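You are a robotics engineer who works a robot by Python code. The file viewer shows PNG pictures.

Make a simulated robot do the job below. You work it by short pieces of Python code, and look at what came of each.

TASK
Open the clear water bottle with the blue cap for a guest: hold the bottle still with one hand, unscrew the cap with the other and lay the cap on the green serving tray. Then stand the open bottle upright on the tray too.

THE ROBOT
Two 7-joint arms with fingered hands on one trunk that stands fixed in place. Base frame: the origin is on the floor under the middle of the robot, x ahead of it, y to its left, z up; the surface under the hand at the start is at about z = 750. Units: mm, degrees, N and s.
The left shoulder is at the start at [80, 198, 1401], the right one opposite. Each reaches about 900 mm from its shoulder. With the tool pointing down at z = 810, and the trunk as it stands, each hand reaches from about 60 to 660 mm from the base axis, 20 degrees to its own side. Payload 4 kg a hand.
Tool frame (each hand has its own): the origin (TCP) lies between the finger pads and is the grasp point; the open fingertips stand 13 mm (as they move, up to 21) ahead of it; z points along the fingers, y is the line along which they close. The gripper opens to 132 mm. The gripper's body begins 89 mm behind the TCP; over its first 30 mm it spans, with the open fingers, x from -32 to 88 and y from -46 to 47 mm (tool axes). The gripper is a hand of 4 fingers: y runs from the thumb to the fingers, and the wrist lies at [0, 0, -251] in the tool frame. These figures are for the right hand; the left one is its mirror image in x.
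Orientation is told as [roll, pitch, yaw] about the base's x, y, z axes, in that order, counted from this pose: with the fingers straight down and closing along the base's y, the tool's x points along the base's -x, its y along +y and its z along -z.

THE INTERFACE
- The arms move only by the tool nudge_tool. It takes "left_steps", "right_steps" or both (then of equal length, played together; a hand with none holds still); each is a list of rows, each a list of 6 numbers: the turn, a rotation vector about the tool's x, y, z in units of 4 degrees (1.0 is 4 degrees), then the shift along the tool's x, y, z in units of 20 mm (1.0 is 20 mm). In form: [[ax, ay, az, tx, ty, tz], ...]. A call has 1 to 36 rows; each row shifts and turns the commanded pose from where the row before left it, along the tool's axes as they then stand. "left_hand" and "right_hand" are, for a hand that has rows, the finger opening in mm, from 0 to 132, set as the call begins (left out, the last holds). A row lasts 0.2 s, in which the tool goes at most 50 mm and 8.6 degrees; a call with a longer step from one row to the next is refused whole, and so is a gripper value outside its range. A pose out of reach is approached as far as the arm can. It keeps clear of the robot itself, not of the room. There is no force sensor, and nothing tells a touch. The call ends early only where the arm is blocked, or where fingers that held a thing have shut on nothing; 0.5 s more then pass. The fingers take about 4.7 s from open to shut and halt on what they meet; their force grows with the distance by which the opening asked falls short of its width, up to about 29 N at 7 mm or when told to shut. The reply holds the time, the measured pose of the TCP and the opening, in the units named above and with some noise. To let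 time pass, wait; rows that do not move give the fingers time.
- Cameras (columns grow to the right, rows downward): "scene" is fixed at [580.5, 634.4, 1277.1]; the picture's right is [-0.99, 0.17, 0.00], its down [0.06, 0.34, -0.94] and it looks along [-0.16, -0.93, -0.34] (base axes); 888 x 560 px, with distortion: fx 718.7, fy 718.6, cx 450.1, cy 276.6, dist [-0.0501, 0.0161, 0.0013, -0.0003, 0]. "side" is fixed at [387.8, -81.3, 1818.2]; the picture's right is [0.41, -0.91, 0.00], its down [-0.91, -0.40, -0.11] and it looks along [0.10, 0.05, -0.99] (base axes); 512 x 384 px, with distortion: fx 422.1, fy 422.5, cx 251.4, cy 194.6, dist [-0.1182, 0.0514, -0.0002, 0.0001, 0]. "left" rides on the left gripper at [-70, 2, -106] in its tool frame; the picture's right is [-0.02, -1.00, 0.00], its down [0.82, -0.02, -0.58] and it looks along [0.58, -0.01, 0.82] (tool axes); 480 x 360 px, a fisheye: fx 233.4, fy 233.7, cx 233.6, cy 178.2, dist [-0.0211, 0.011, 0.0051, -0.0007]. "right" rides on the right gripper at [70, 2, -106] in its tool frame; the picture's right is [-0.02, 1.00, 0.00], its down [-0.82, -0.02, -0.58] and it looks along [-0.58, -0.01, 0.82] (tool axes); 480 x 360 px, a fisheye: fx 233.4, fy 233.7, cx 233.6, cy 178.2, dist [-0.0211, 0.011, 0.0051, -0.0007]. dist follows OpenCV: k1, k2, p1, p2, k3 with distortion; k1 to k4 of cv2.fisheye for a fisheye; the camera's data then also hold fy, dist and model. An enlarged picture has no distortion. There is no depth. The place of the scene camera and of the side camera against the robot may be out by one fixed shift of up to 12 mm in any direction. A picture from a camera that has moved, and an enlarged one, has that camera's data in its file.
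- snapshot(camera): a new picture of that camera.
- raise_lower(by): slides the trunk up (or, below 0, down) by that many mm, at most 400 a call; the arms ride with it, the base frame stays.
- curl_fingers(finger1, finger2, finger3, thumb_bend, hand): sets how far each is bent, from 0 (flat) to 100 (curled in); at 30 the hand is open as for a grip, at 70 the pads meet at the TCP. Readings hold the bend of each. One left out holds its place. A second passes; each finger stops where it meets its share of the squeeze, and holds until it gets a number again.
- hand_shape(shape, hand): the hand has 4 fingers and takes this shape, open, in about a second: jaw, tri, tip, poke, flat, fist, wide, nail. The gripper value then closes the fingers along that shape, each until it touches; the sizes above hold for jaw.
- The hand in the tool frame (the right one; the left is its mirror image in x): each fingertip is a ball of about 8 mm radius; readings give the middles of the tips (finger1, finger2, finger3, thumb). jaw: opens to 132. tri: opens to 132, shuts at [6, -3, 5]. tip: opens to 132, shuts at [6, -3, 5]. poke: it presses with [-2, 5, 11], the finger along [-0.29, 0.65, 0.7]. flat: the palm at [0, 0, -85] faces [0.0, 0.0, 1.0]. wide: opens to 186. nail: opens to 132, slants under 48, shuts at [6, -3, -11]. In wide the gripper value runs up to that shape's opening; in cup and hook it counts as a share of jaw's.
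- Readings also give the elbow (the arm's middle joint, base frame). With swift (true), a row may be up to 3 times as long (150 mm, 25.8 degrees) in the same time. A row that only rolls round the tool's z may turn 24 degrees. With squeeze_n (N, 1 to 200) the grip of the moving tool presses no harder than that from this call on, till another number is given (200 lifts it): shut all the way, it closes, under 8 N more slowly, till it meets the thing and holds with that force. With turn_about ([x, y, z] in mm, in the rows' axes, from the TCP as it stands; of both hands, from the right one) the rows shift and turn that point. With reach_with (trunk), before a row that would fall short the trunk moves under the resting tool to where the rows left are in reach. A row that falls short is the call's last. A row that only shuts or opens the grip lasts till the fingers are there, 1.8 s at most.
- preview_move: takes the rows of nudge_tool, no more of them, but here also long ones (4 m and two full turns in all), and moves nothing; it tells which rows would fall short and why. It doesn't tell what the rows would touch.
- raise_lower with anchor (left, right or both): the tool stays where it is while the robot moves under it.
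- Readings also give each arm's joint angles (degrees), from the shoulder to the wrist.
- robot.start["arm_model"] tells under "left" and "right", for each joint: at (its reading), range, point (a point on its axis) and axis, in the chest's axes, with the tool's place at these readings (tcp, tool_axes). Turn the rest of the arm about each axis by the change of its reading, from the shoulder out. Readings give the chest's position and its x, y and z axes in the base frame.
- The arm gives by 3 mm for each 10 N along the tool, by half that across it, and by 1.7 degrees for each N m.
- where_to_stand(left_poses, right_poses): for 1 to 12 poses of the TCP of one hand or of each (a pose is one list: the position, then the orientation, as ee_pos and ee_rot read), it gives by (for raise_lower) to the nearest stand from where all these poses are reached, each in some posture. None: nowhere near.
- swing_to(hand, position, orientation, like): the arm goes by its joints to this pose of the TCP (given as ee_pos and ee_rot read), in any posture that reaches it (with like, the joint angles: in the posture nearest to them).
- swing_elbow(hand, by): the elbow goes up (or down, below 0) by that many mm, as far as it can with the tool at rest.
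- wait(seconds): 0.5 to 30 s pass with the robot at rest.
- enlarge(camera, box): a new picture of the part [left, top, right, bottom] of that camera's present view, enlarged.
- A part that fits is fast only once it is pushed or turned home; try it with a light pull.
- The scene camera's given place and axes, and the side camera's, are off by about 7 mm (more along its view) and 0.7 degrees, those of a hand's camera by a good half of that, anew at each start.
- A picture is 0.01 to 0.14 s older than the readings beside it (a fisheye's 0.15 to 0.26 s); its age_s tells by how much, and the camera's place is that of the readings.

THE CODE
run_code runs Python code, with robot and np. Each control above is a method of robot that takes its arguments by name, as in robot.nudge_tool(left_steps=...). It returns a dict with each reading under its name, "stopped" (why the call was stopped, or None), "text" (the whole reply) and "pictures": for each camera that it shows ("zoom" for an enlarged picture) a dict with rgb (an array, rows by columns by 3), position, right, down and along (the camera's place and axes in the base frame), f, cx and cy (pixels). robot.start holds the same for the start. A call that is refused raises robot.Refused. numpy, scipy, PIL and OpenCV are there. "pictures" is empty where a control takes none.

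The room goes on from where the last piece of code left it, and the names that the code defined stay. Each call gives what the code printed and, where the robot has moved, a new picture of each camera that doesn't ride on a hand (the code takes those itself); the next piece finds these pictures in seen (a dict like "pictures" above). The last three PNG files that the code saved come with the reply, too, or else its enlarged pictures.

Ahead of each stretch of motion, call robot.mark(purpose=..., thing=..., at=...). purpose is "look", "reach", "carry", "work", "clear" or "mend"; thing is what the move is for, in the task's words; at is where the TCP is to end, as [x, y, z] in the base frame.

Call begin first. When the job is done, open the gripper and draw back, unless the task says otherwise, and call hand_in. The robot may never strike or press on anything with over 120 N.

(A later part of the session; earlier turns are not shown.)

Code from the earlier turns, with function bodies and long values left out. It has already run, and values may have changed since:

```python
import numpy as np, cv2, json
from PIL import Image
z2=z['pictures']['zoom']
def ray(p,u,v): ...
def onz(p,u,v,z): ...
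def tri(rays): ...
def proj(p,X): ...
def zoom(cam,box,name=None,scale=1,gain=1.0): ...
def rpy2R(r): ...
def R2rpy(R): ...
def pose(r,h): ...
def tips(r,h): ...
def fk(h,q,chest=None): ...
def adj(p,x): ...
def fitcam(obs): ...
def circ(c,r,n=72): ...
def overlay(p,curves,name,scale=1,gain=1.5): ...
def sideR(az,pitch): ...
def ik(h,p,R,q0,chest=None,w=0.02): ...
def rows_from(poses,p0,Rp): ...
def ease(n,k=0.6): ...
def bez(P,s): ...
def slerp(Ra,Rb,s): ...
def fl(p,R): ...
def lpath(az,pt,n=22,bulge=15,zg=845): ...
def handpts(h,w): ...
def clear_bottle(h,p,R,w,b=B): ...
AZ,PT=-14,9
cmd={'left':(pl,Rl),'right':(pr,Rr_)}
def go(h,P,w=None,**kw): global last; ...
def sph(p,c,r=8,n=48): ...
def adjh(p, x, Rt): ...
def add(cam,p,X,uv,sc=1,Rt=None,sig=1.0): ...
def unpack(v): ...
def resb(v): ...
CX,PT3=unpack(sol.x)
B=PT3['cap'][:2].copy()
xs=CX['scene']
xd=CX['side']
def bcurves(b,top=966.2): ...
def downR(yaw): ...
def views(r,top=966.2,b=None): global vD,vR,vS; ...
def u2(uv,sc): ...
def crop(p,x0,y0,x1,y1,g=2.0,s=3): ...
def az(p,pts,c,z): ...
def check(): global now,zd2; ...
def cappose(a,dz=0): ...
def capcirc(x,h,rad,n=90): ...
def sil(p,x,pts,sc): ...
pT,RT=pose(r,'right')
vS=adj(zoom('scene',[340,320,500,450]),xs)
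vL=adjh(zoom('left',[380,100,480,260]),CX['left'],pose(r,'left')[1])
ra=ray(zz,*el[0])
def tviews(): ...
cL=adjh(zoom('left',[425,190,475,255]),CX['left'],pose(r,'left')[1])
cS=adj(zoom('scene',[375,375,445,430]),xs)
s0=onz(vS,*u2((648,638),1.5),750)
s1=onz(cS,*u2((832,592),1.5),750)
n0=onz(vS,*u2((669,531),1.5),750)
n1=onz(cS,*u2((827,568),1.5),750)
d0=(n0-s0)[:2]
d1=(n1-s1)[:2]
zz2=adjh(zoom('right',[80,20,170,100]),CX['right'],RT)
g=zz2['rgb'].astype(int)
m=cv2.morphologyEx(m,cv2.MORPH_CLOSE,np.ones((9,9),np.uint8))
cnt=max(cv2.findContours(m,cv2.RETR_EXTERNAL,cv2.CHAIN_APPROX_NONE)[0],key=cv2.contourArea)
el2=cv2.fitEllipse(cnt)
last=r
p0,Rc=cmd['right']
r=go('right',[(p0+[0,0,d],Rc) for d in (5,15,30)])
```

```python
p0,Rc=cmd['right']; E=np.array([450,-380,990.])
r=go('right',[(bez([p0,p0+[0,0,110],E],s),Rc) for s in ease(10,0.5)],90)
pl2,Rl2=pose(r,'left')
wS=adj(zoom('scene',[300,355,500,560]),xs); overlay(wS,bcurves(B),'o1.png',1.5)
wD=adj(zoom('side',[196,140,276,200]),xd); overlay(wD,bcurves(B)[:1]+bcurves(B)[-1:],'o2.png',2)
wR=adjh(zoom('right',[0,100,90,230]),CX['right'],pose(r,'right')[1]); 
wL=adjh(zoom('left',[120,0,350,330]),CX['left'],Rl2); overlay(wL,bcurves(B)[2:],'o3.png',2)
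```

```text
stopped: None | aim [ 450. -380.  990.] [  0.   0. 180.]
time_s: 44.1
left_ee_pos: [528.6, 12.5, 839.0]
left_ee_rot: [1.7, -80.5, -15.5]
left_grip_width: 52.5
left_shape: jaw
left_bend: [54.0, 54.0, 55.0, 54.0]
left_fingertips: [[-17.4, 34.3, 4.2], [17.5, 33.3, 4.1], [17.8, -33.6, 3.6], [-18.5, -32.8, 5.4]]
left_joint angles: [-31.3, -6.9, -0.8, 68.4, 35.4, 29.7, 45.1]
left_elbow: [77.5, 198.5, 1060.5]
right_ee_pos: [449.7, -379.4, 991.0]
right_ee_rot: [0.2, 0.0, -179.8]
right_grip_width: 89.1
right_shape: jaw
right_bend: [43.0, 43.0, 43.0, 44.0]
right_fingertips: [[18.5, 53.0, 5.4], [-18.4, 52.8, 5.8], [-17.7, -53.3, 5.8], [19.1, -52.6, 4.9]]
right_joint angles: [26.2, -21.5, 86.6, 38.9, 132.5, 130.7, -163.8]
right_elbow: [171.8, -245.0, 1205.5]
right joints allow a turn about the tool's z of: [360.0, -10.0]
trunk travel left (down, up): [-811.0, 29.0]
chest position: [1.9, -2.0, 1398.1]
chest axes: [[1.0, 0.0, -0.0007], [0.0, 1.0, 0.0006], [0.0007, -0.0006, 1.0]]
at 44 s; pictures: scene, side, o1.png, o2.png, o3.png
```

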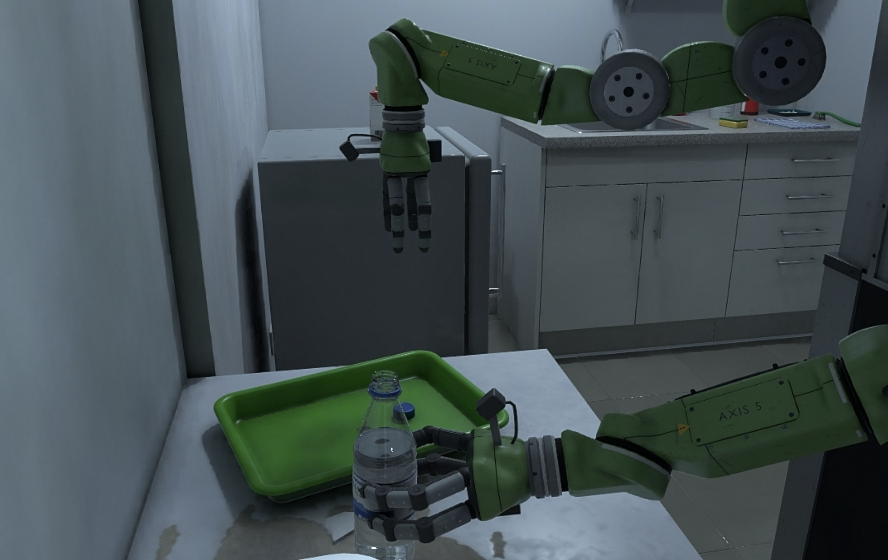

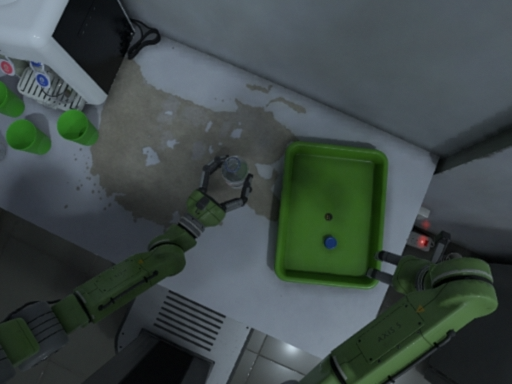

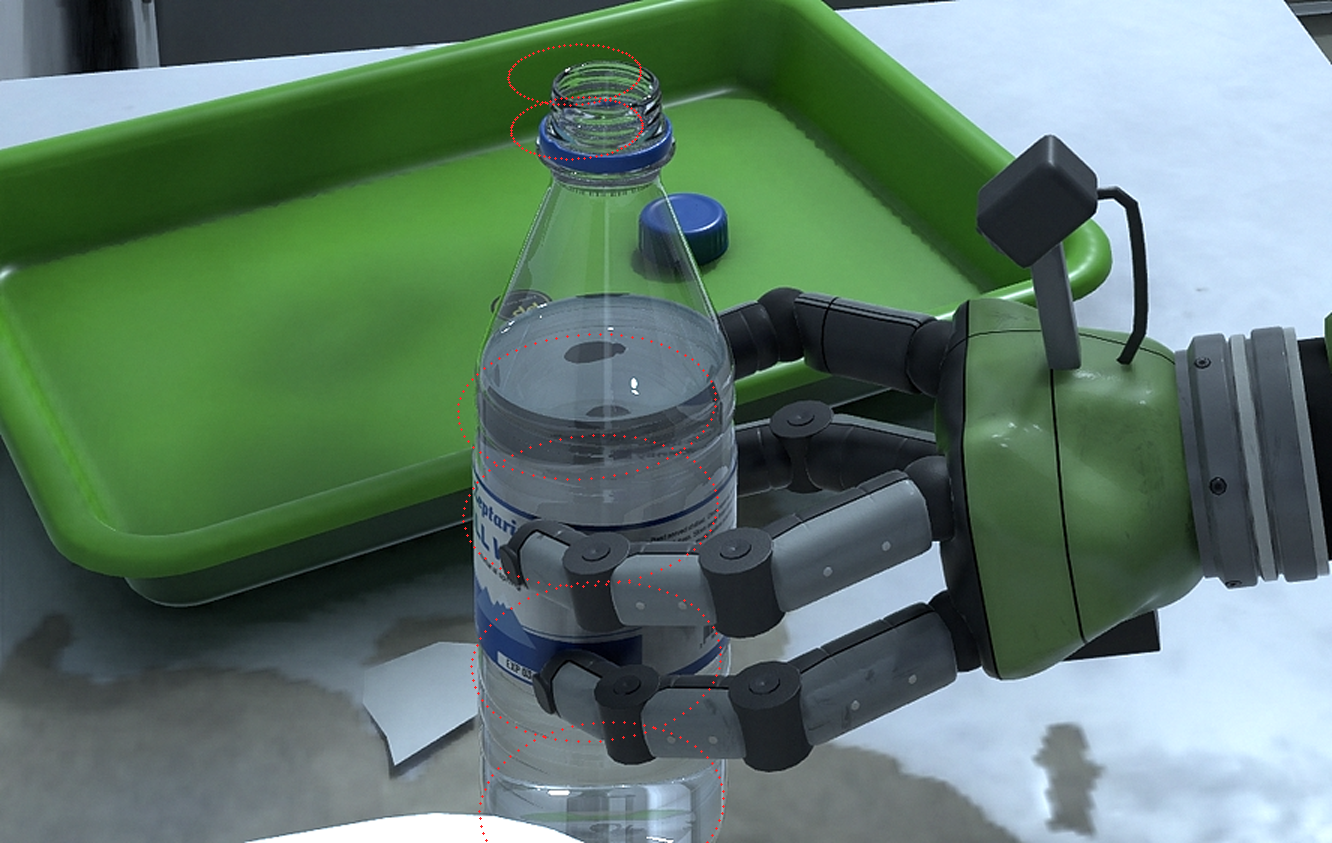

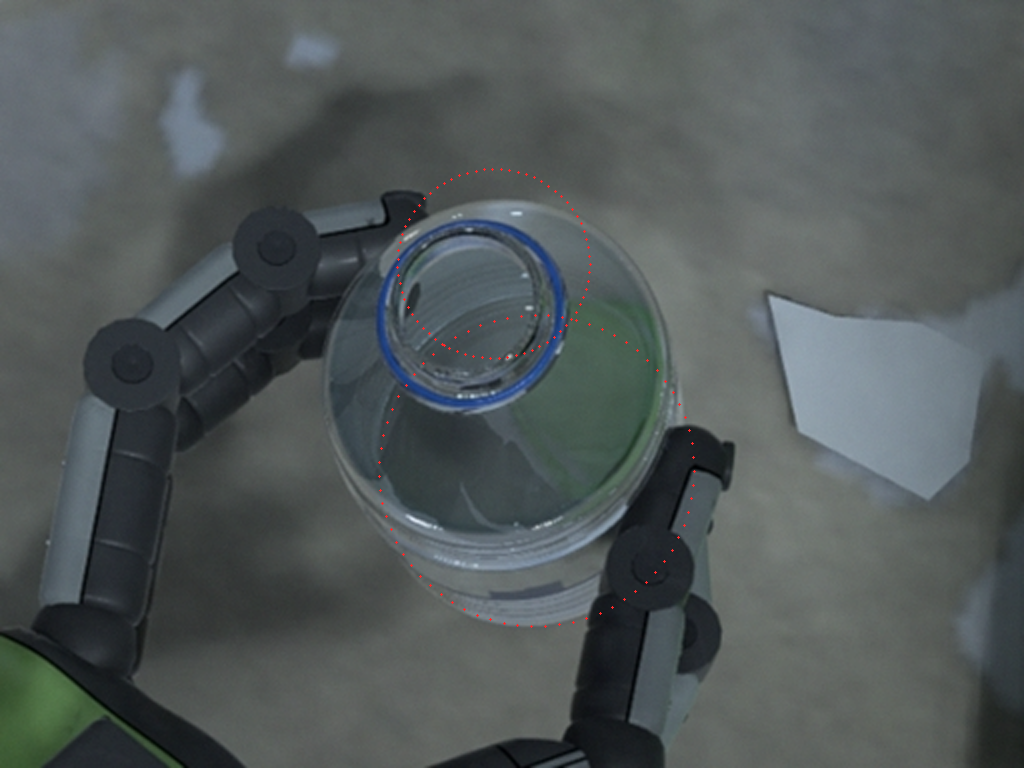

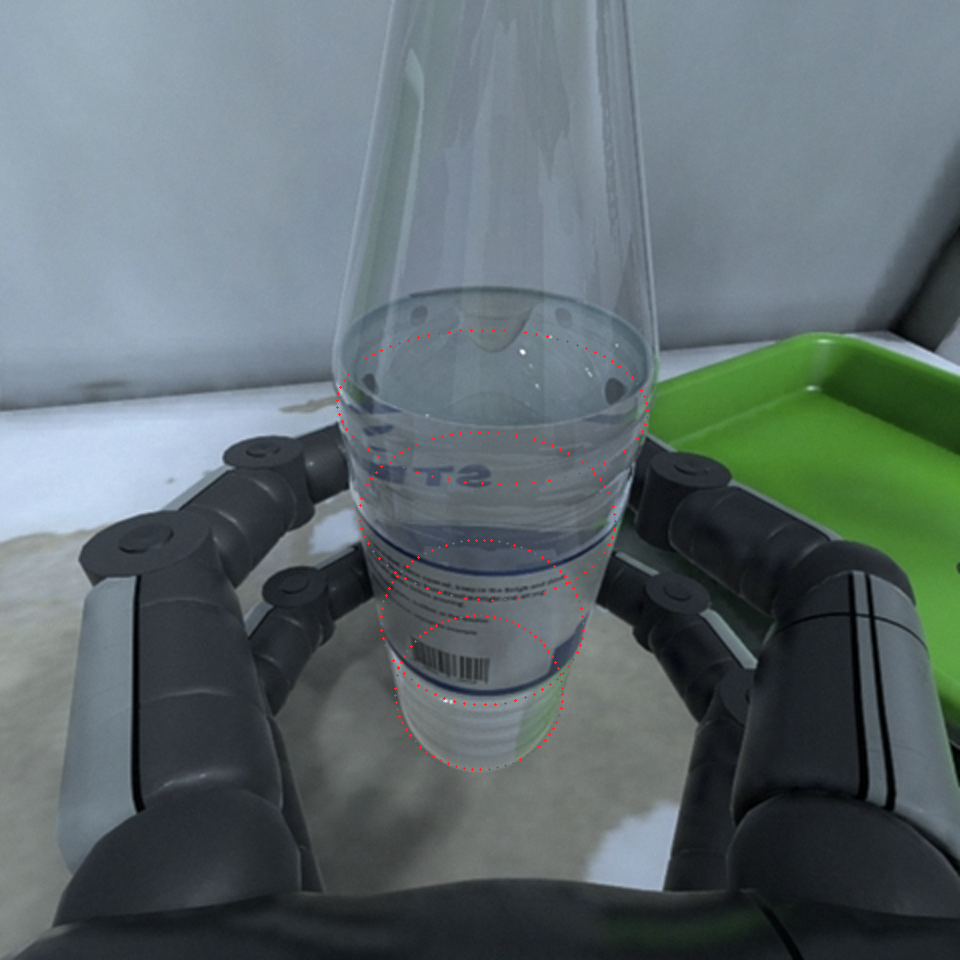

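```python
z2c=adj(z2,xd)
FC={nm:onz(z2c,u,v,752)[:2] for nm,(u,v) in dict(a=(224,87),b=(374,101),c=(357,316),d=(205,301)).items()}; print(FC)
RC={nm:onz(z2c,u,v,783)[:2] for nm,(u,v) in dict(a=(207,82),d=(186,300)).items()}; print(RC)
sd=adj(seen['side'],xd); capxy=onz(sd,330,242,767)[:2]; print('cap',capxy)
def edge(p,E): 
    t=E['a']-E['d']; t/=np.linalg.norm(t); return (np.array(p[:2])-E['d'])@np.array([t[1],-t[0]])
p0,_=cmd['left']
TB=np.array([533,-196,856.]); print(edge(TB,FC),np.linalg.norm(TB[:2]-capxy))
PB=[]
for s in ease(22,0.85):
    p=bez([p0,p0+[0,0,105],p0+[2,-100,55],TB+[0,0,85],TB],s)
    f=(p[1]-p0[1])/(TB[1]-p0[1])
    PB.append((p,sideR(AZ-16*f,PT+2.3*min(1,2*s))))
q=np.array(last['left_joint angles'])
for p,R in PB:
    q,e=ik('left',p,R,q); print(p,'base z',round(p[2]-89),'past outer rim',round(edge(p,RC)),q,round(e,1))
Rt=PB[-1][1]
print(robot.preview_move(left_steps=rows_from(PB+[(TB-[0,0,20],Rt),(TB-[0,0,15]-Rt[:,2]*90,Rt)],*cmd['left']))['text'])
```

```text
{'a': array([642.1, -97.6]), 'b': array([ 709.3, -292.9]), 'c': array([ 431.3, -383.6]), 'd': array([ 365.6, -191.6])}
{'a': array([631.5, -73.9]), 'd': array([ 357.3, -165.7])}
cap [ 472.1 -266.2]
58.0806563629562 92.93029312357214
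[527.8  13.3 844. ] base z 755 past outer rim -116 [-31.   -7.1  -0.9  68.8  34.3  29.7  46.3] 0.0
[527.8  12.7 852.1] base z 763 past outer rim -115 [-31.1  -8.6   0.5  70.9  37.6  28.1  43.6] 0.0
[527.8  11.1 862.3] base z 773 past outer rim -113 [-31.3 -10.5   2.3  73.1  42.1  26.3  39.7] 0.0
[527.9   7.6 873.1] base z 784 past outer rim -110 [-31.7 -12.4   4.6  75.   47.5  24.6  34.9] 0.0
[528.    1.8 883.5] base z 794 past outer rim -105 [-32.4 -14.3   7.3  76.2  53.3  23.4  29.5] 0.0
[528.2  -6.9 892.6] base z 804 past outer rim -96 [-33.4 -15.8  10.2  76.6  59.   22.6  24.1] 0.0
[528.5 -18.6 899.9] base z 811 past outer rim -85 [-34.7 -16.8  13.   76.2  64.1  22.2  19.1] 0.0
[528.8 -33.2 905.5] base z 816 past outer rim -71 [-36.3 -17.2  15.6  75.2  68.3  22.2  14.9] 0.0
[529.2 -50.4 909.3] base z 820 past outer rim -55 [-38.  -16.9  17.6  73.7  71.7  22.3  11.5] 0.0
[529.7 -69.4 911.5] base z 823 past outer rim -37 [-39.7 -16.   19.   71.8  74.2  22.4   8.9] 0.0
[530.2 -89.5 912.5] base z 823 past outer rim -17 [-41.5 -14.6  19.9  69.8  76.   22.5   7.2] 0.0
[ 530.7 -109.8  912.3] base z 823 past outer rim 2 [-43.  -12.2  19.4  67.9  75.8  22.5   7.3] 0.0
[ 531.2 -129.2  910.9] base z 822 past outer rim 21 [-44.5  -9.5  18.2  66.   74.9  22.5   8.3] 0.0
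[ 531.6 -146.8  908.2] base z 819 past outer rim 37 [-45.6  -6.6  16.6  64.1  73.2  22.4  10.1] 0.0
[ 532.1 -162.   904.1] base z 815 past outer rim 52 [-46.6  -3.5  14.3  62.4  70.6  22.4  12.8] 0.0
[ 532.4 -174.3  898.4] base z 809 past outer rim 64 [-47.3  -0.3  11.7  60.7  67.   22.6  16.4] 0.0
[ 532.6 -183.5  891.4] base z 802 past outer rim 73 [-47.8   2.8   8.8  59.   62.6  23.   20.8] 0.0
[ 532.8 -189.7  883.2] base z 794 past outer rim 79 [-48.2   5.7   5.9  57.1  57.7  23.7  25.7] 0.0
[ 532.9 -193.5  874.6] base z 786 past outer rim 82 [-48.4   8.4   3.2  55.1  52.6  24.8  30.5] 0.0
[ 533.  -195.3  866.5] base z 778 past outer rim 84 [-48.5  10.6   1.   53.   48.   26.   34.8] 0.0
[ 533.  -195.9  859.9] base z 771 past outer rim 84 [-48.5  12.4  -0.7  51.1  44.4  27.2  38. ] 0.0
[ 533. -196.  856.] base z 767 past outer rim 84 [-48.5  13.5  -1.6  49.9  42.3  28.   39.9] 0.0
every row is in reach
left fingertips at the last pose, as now bent (base frame): [[481.0, -128.0, 875.0], [474.0, -124.0, 840.0], [440.0, -183.0, 840.0], [448.0, -186.0, 876.0]]
at 44 s; pictures: scene, side
```

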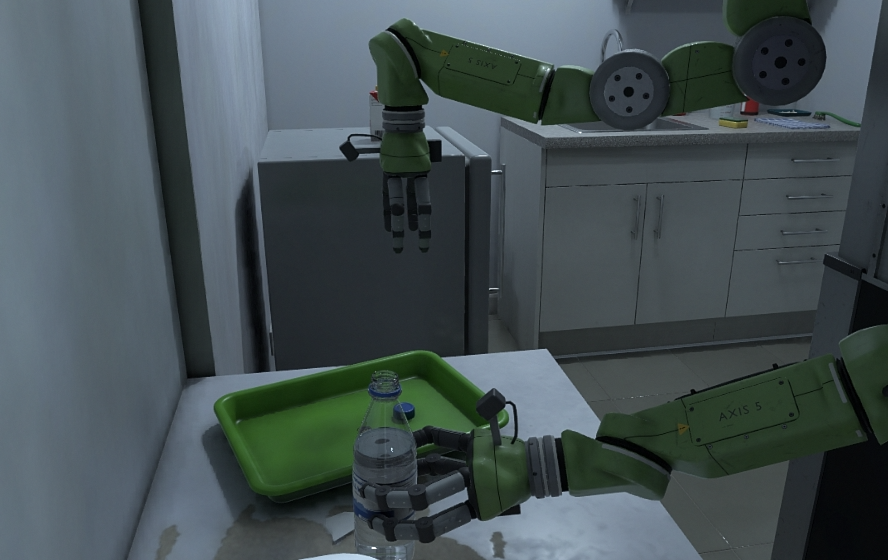

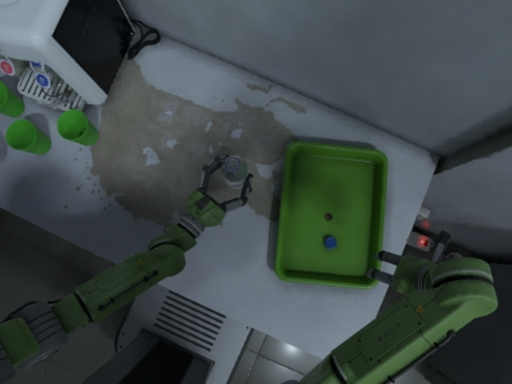

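```python
robot.mark(purpose='carry',thing='open water bottle',at=[533.,-196.,841.])
r=go('left',PB)
def bviews(r):
    global wS,wD,wL
    pl2,Rl2=pose(r,'left'); b=pl2-Rl2[:,2]*2.5; top=966.2+pl2[2]-839
    wS=adj(zoom('scene',[280,270,480,460]),xs); overlay(wS,bcurves(b,top),'o1.png',1.5)
    wD=adj(zoom('side',[275,165,355,225]),xd); overlay(wD,bcurves(b,top)[:1]+bcurves(b,top)[-1:],'o2.png',2)
    uv=proj(robot.snapshot(camera='right')['pictures']['right'],np.r_[b[:2],790])[0]; print(uv)
    wR=adjh(zoom('right',[max(0,uv[0]-45),max(0,uv[1]-45),uv[0]+45,uv[1]+45]),CX['right'],pose(r,'right')[1]); overlay(wR,bcurves(b,top)[2:],'o3.png',2,2)
bviews(r)
```

```text
stopped: None | aim [ 533. -196.  856.] [  0.  -78.7 -30. ]
time_s: 48.9
left_ee_pos: [532.3, -198.6, 854.8]
left_ee_rot: [0.9, -78.7, -30.9]
left_grip_width: 52.7
left_shape: jaw
left_bend: [55.0, 54.0, 54.0, 54.0]
left_fingertips: [[-18.2, 33.6, 3.9], [18.0, 33.6, 4.8], [18.1, -34.1, 5.0], [-19.3, -33.1, 4.6]]
left_joint angles: [-48.8, 13.5, -2.1, 51.1, 43.7, 28.0, 38.3]
left_elbow: [154.4, 116.5, 1078.9]
right_ee_pos: [450.4, -380.2, 990.9]
right_ee_rot: [0.2, -0.1, -179.9]
right_grip_width: 89.1
right_shape: jaw
right_bend: [43.0, 43.0, 43.0, 44.0]
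right_fingertips: [[18.5, 53.0, 5.4], [-18.4, 52.8, 5.8], [-17.7, -53.3, 5.8], [19.1, -52.6, 4.9]]
right_joint angles: [26.2, -21.8, 86.8, 39.0, 132.4, 130.7, -163.8]
right_elbow: [175.9, -243.2, 1203.6]
left joints allow a turn about the tool's z of: [220.0, -130.0]
trunk travel left (down, up): [-811.0, 29.0]
chest position: [2.7, -1.9, 1398.6]
chest axes: [[1.0, 0.0, -0.0022], [0.0, 1.0, 0.0014], [0.0022, -0.0014, 1.0]]
[99.9 46.4]
at 49 s; pictures: scene, side, o1.png, o2.png, o3.png
```

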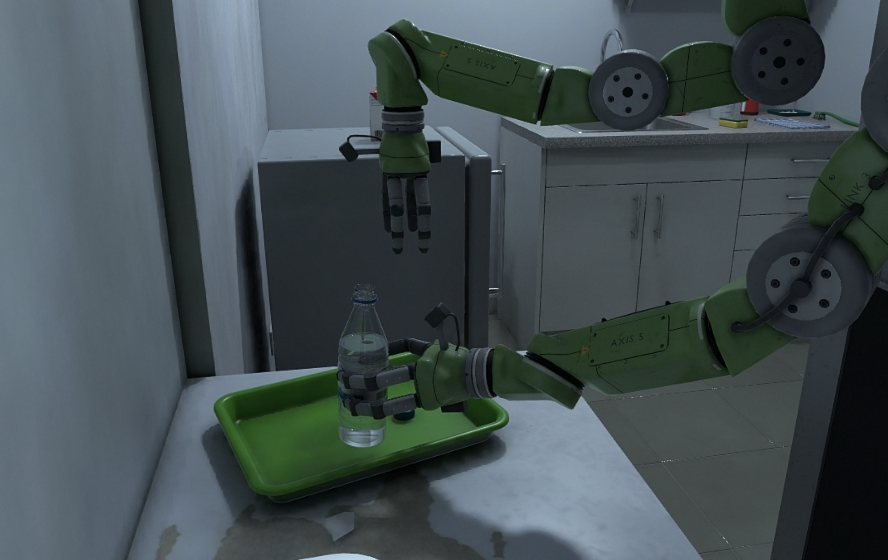

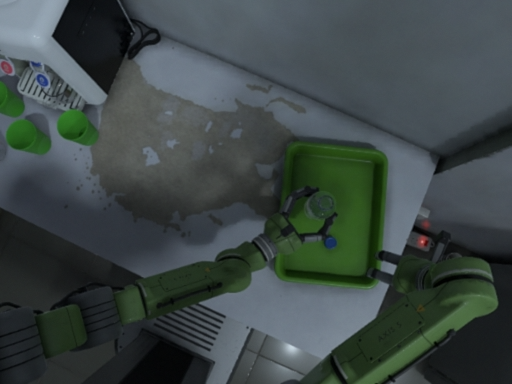

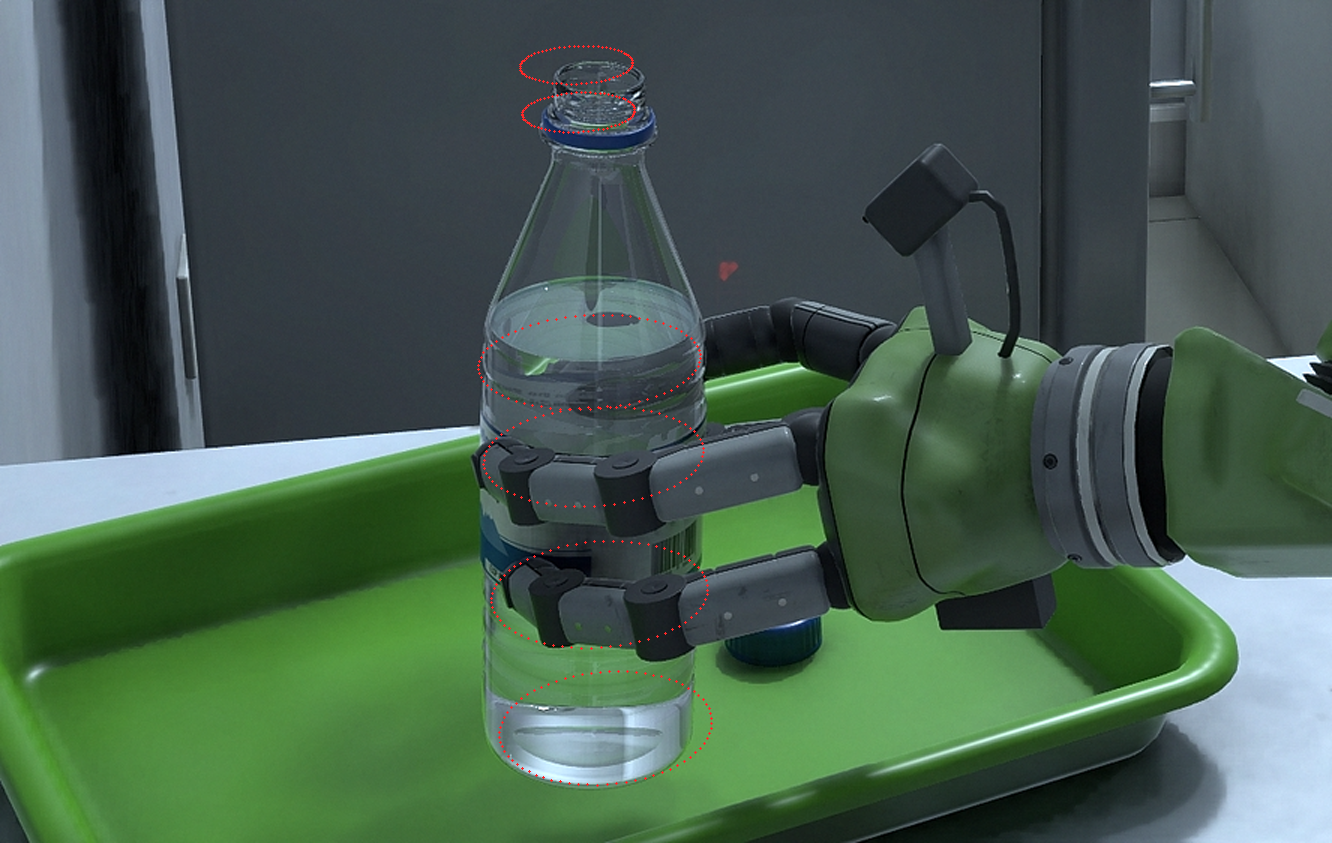

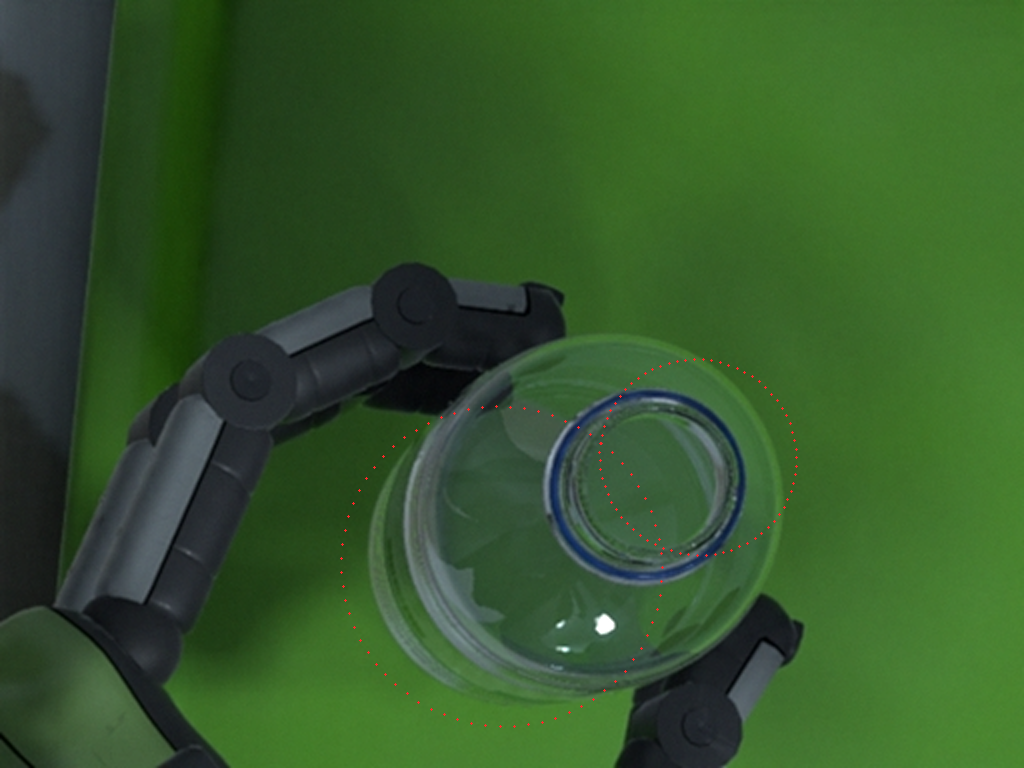

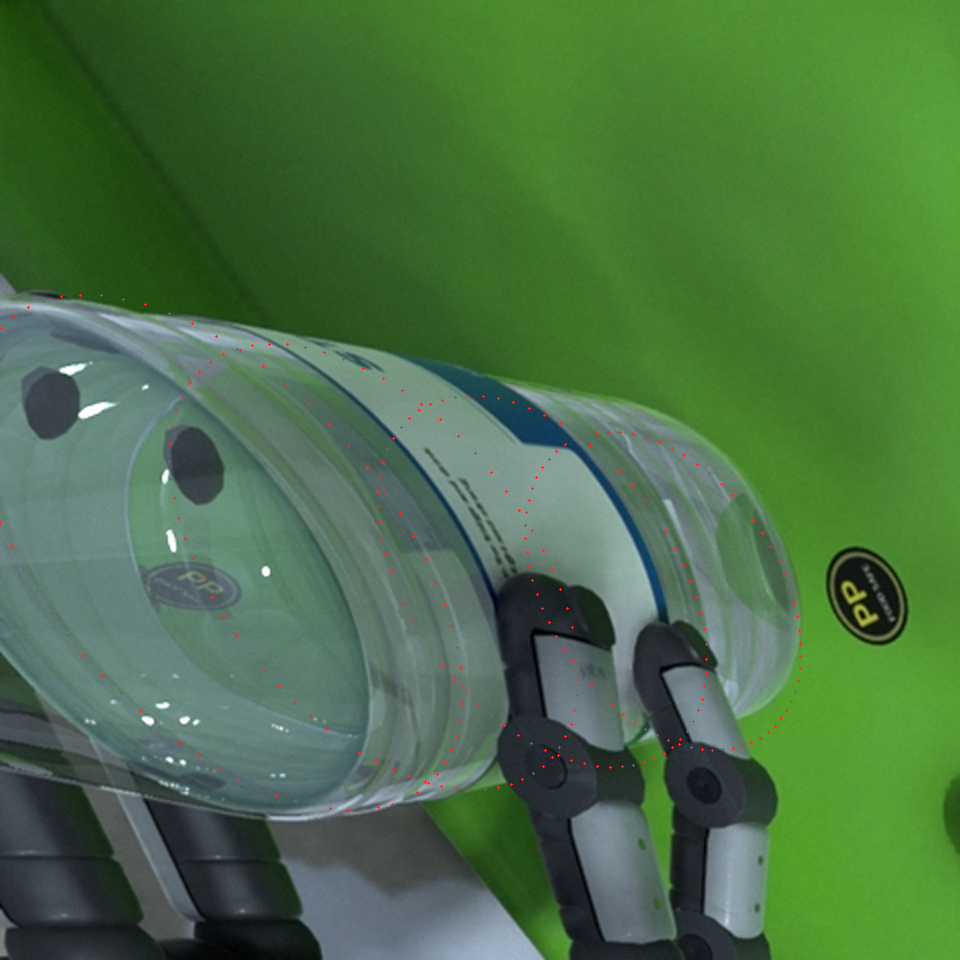

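```python
p0,_=cmd['left']
P=[(p0-[0,0,15*s],sideR(-30,11.3+3.9*min(1,1.3*s))) for s in ease(6,0.7)]
print(robot.preview_move(left_steps=rows_from(P,*cmd['left']))['text'])
r=go('left',P)
bviews(r)
```

```text
every row is in reach
left fingertips at the last pose, as now bent (base frame): [[558.0, -173.0, 857.0], [551.0, -168.0, 822.0], [517.0, -227.0, 822.0], [525.0, -231.0, 858.0]]
stopped: None | aim [ 533. -196.  841.] [ -0.  -74.8 -30. ]
time_s: 50.2
left_ee_pos: [534.5, -199.0, 841.6]
left_ee_rot: [0.7, -74.8, -30.8]
left_grip_width: 52.7
left_shape: jaw
left_bend: [55.0, 54.0, 54.0, 54.0]
left_fingertips: [[-18.2, 33.6, 3.9], [18.0, 33.6, 4.8], [18.1, -34.1, 5.0], [-18.8, -33.3, 4.1]]
left_joint angles: [-48.5, 13.1, -0.2, 49.9, 52.2, 24.4, 32.0]
left_elbow: [151.3, 115.8, 1080.0]
right_ee_pos: [450.4, -380.1, 990.9]
right_ee_rot: [0.2, -0.1, -179.9]
right_grip_width: 89.1
right_shape: jaw
right_bend: [43.0, 43.0, 43.0, 44.0]
right_fingertips: [[18.5, 53.0, 5.4], [-18.4, 52.8, 5.8], [-17.7, -53.3, 5.8], [19.1, -52.6, 4.9]]
right_joint angles: [26.2, -21.8, 86.8, 39.0, 132.4, 130.7, -163.8]
right_elbow: [175.9, -243.2, 1203.6]
left joints allow a turn about the tool's z of: [220.0, -140.0]
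trunk travel left (down, up): [-811.0, 29.0]
chest position: [2.7, -1.8, 1398.6]
chest axes: [[1.0, 0.0, -0.0021], [0.0, 1.0, 0.0014], [0.0021, -0.0014, 1.0]]
[99.9 44.9]
at 50 s; pictures: scene, side, o1.png, o2.png, o3.png
```

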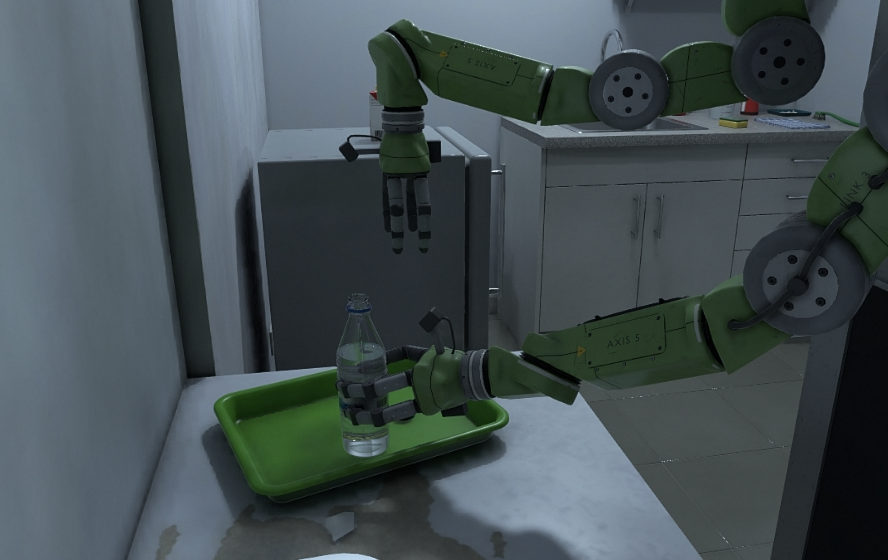

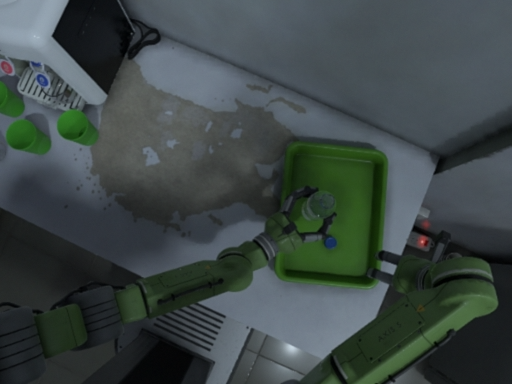

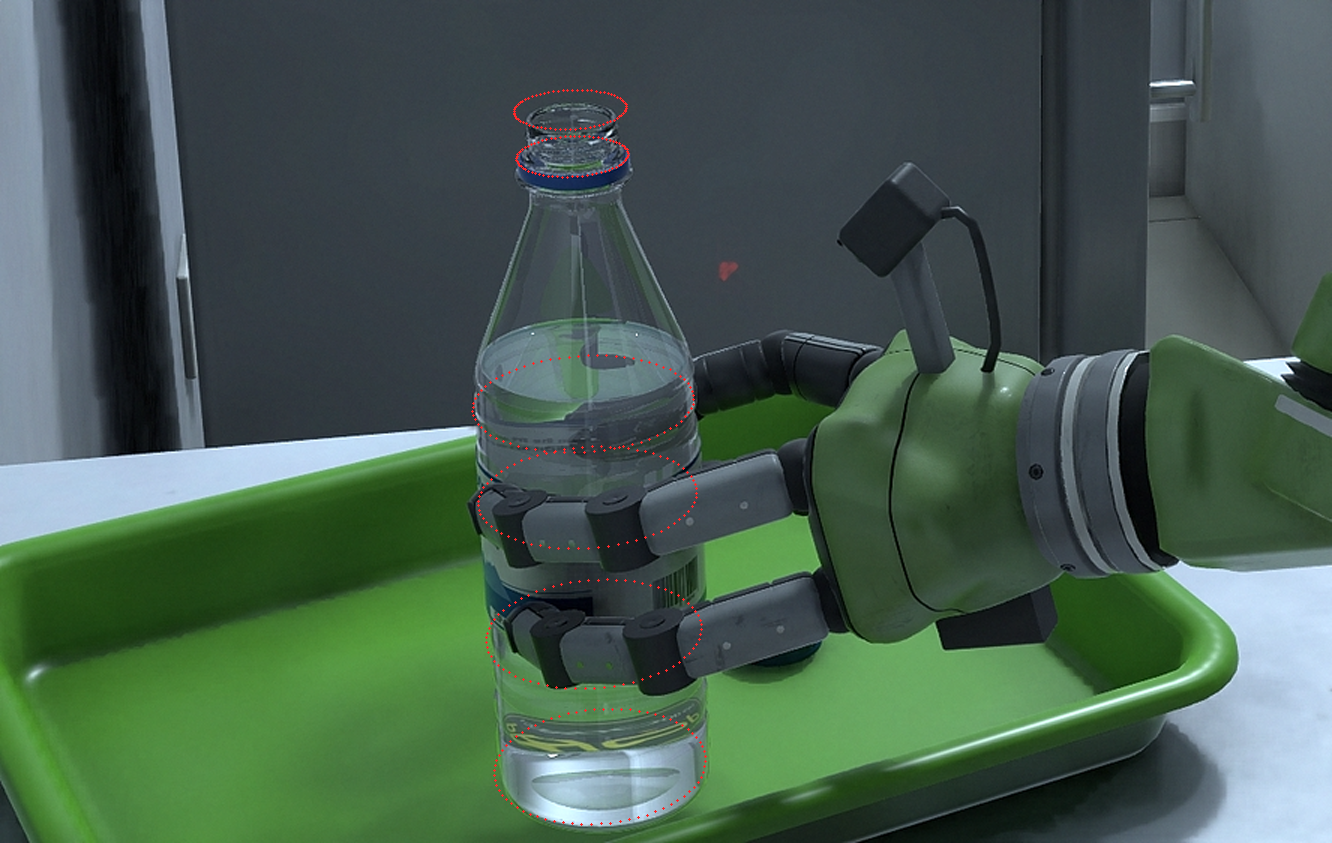

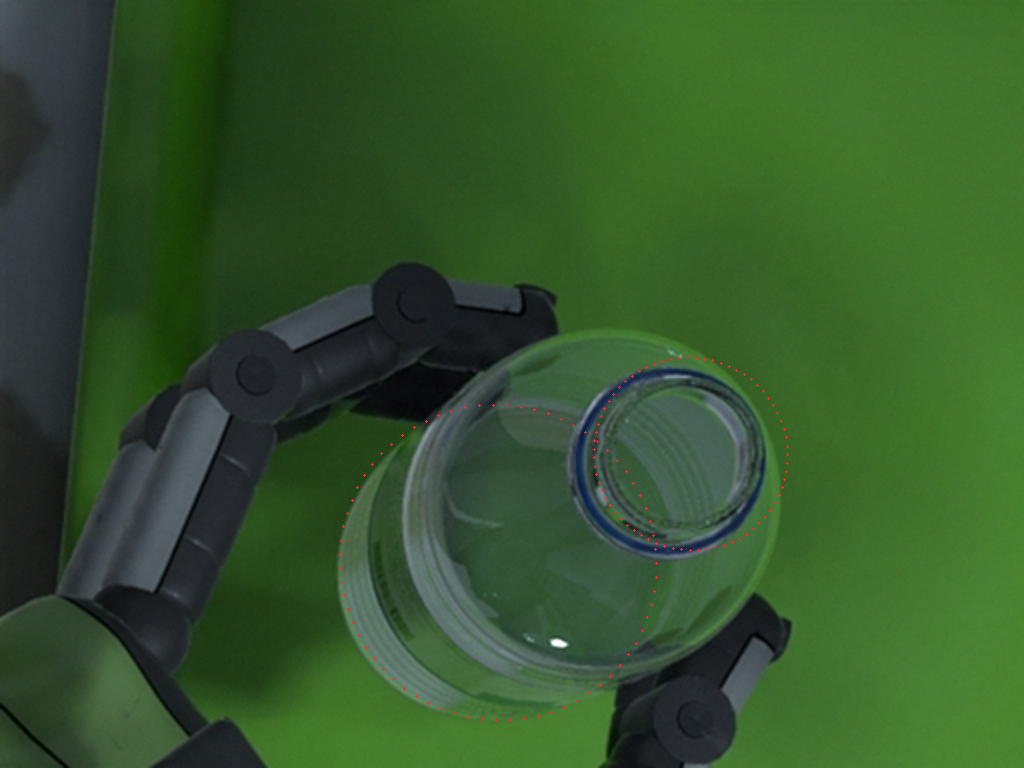

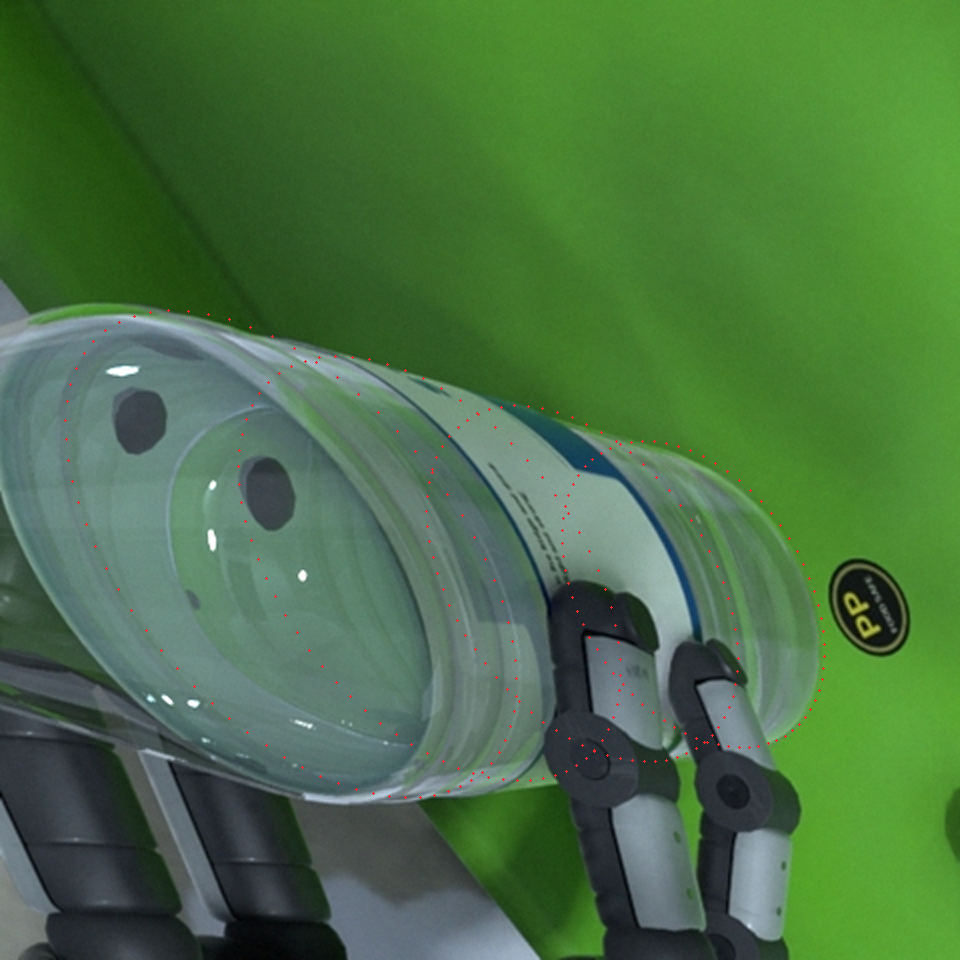

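```python
p0,Rt=cmd['left']
OUT=p0-Rt[:,2]*110+[0,0,20]
robot.mark(purpose='clear',thing='open water bottle',at=[float(v) for v in OUT])
r=go('left',[(p0-[0,0,1.2],Rt)]*4,104)
bviews(r)
zoom('left',[120,0,350,330],'o3.png',2,1.5);
```

```text
stopped: None | aim [ 533.  -196.   839.8] [ -0.  -74.8 -30. ]
time_s: 51.5
left_ee_pos: [533.7, -197.8, 839.1]
left_ee_rot: [0.7, -74.8, -30.8]
left_grip_width: 91.6
left_shape: jaw
left_bend: [40.0, 40.0, 40.0, 43.0]
left_fingertips: [[-18.0, 57.0, 4.4], [17.8, 57.3, 4.9], [17.8, -57.2, 5.5], [-18.9, -58.1, 5.1]]
left_joint angles: [-48.5, 13.8, -0.9, 49.2, 50.9, 24.7, 33.3]
left_elbow: [158.1, 114.0, 1081.7]
right_ee_pos: [450.2, -379.7, 991.2]
right_ee_rot: [0.3, 0.0, -179.9]
right_grip_width: 89.1
right_shape: jaw
right_bend: [43.0, 43.0, 43.0, 44.0]
right_fingertips: [[18.5, 53.0, 5.4], [-18.4, 52.8, 5.8], [-17.7, -53.3, 5.8], [19.1, -52.6, 4.9]]
right_joint angles: [26.2, -21.7, 86.7, 39.0, 132.4, 130.7, -163.8]
right_elbow: [172.5, -244.4, 1207.4]
left joints allow a turn about the tool's z of: [220.0, -130.0]
trunk travel left (down, up): [-811.0, 29.0]
chest position: [3.0, -2.0, 1398.8]
chest axes: [[1.0, 0.0, -0.0016], [0.0, 1.0, 0.0011], [0.0016, -0.0011, 1.0]]
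[99.6 45.5]
at 52 s; pictures: scene, side, o1.png, o2.png, o3.png
```

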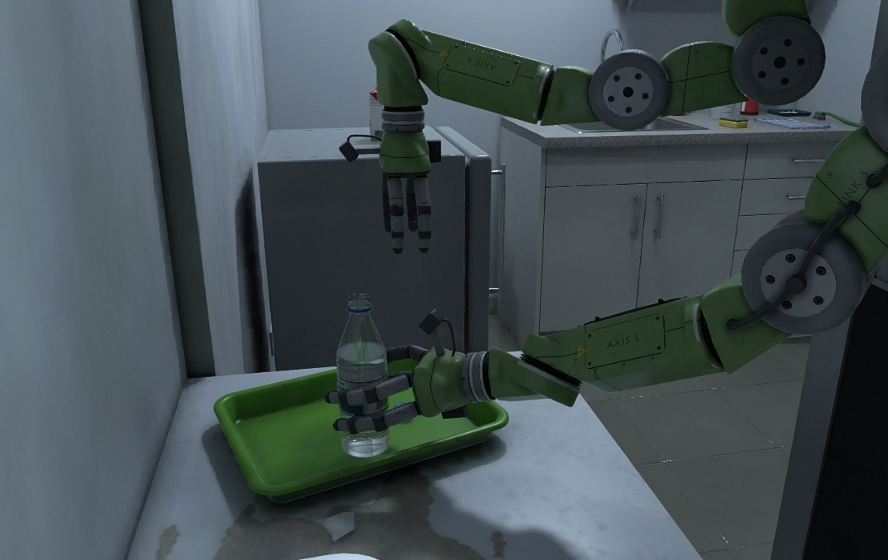

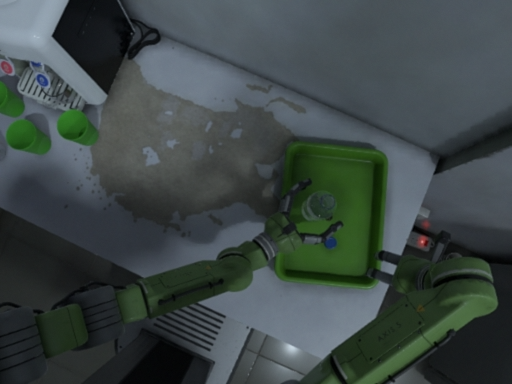

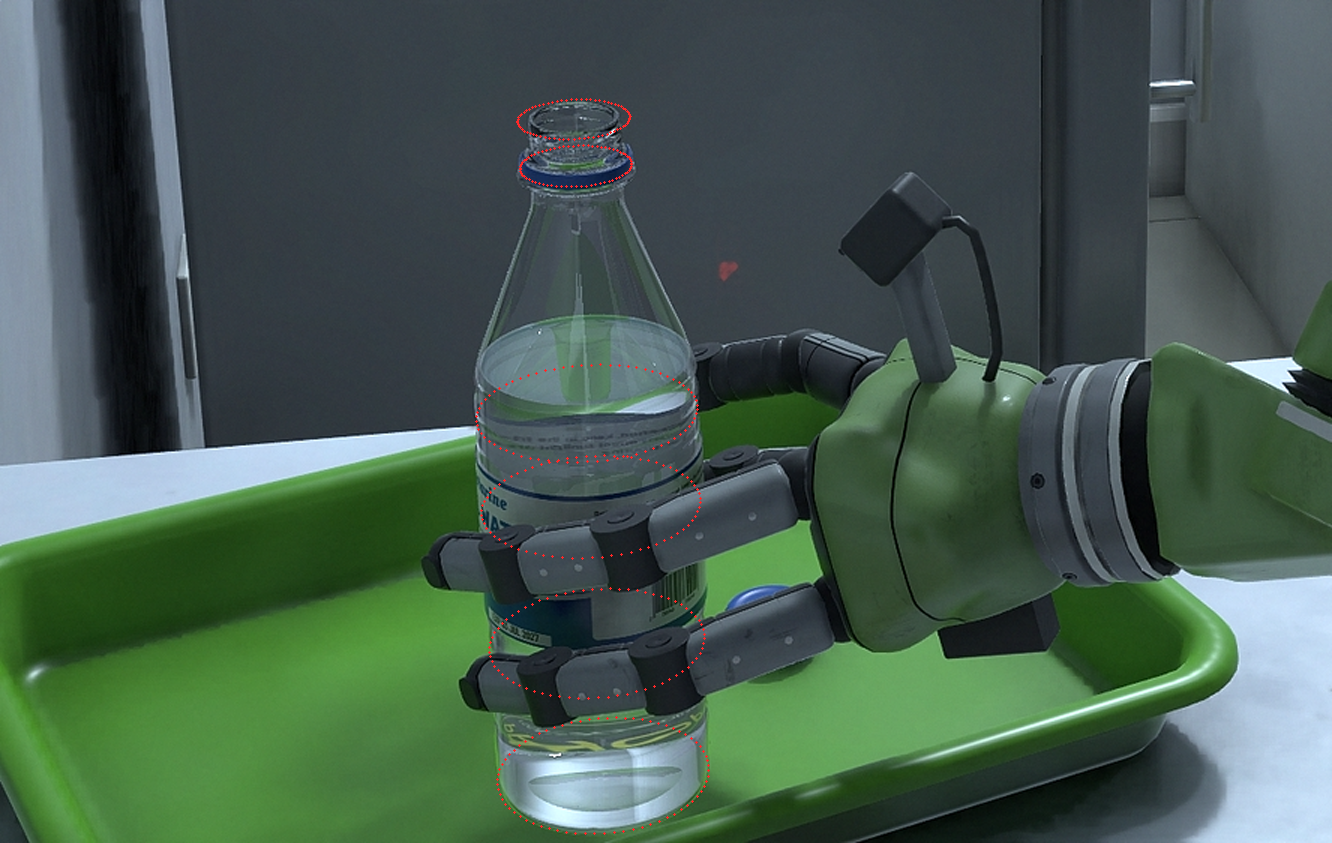

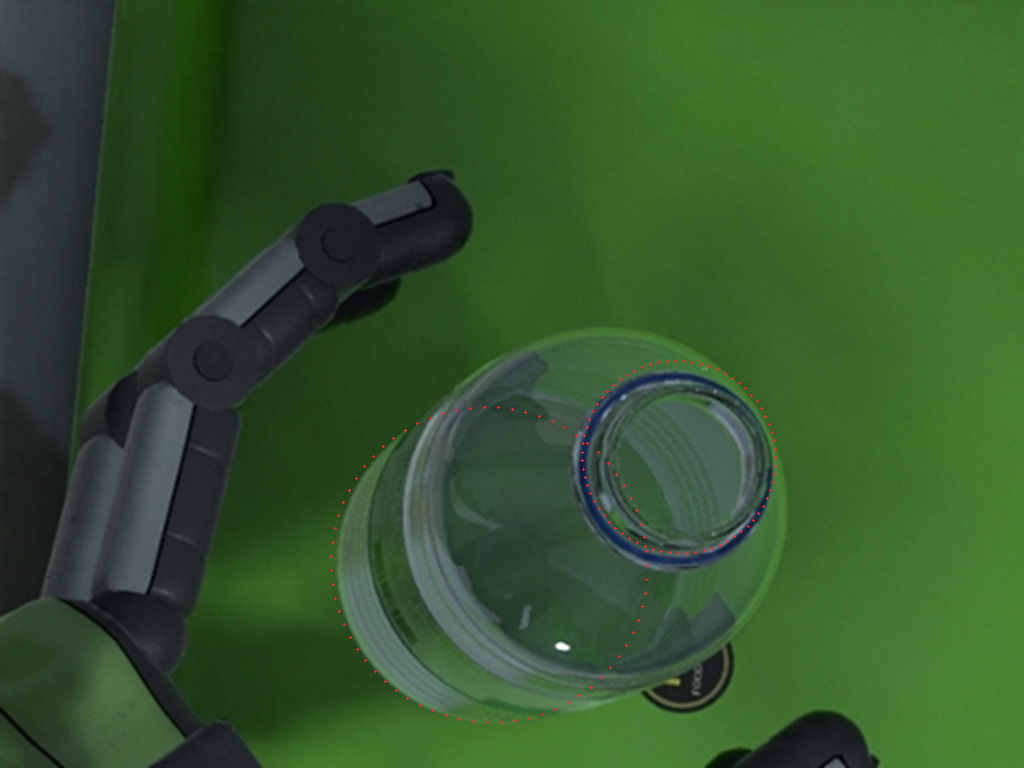

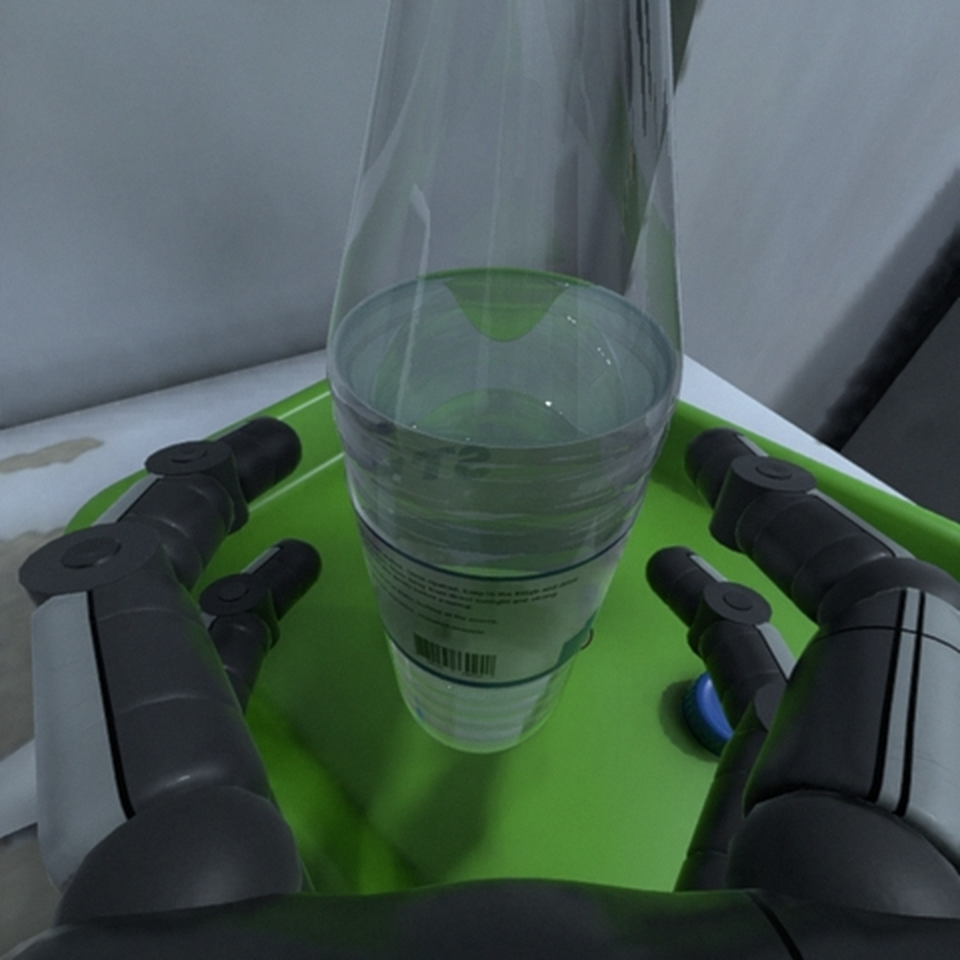

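```python
p0,Rt=cmd['left']
P=[(bez([p0,p0-Rt[:,2]*60,OUT],s),Rt) for s in ease(9,0.7)]
pv=robot.preview_move(left_steps=rows_from(P,*cmd['left']))['text']; print(pv); assert 'every row' in pv
r=go('left',P,120)
zoom('scene',[200,270,530,520],'a.png',1.5,1.5); zoom('side',[250,125,420,300],'b.png',2,1.5); zoom('left',[110,0,370,300],'c.png',2,1.5);
```

```text
every row is in reach
left fingertips at the last pose, as now bent (base frame): [[480.0, -98.0, 905.0], [472.0, -93.0, 871.0], [412.0, -197.0, 871.0], [420.0, -201.0, 906.0]]
stopped: None | aim [ 441.1 -142.9  889.8] [ -0.  -74.8 -30. ]
time_s: 53.9
left_ee_pos: [443.3, -145.5, 888.8]
left_ee_rot: [0.7, -74.8, -30.8]
left_grip_width: 118.9
left_shape: jaw
left_bend: [34.0, 34.0, 34.0, 34.0]
left_fingertips: [[-17.3, 68.0, 5.6], [18.8, 68.1, 4.8], [18.6, -67.8, 4.7], [-17.8, -68.2, 5.1]]
left_joint angles: [-55.7, -20.3, 22.5, 71.6, 84.2, 28.7, -1.9]
left_elbow: [72.4, 209.5, 1076.5]
right_ee_pos: [450.2, -380.5, 990.9]
right_ee_rot: [0.3, -0.1, -179.9]
right_grip_width: 89.1
right_shape: jaw
right_bend: [43.0, 43.0, 43.0, 44.0]
right_fingertips: [[18.5, 53.0, 5.4], [-18.4, 52.8, 5.8], [-17.7, -53.3, 5.8], [19.1, -52.6, 4.9]]
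right_joint angles: [26.2, -21.5, 86.6, 38.8, 132.4, 130.7, -163.8]
right_elbow: [172.5, -244.4, 1207.4]
left joints allow a turn about the tool's z of: [210.0, -180.0]
trunk travel left (down, up): [-811.0, 29.0]
chest position: [3.1, -0.3, 1400.8]
chest axes: [[1.0, 0.0, -0.0012], [0.0, 1.0, 0.0007], [0.0012, -0.0007, 1.0]]
at 54 s; pictures: scene, side, a.png, b.png, c.png
```

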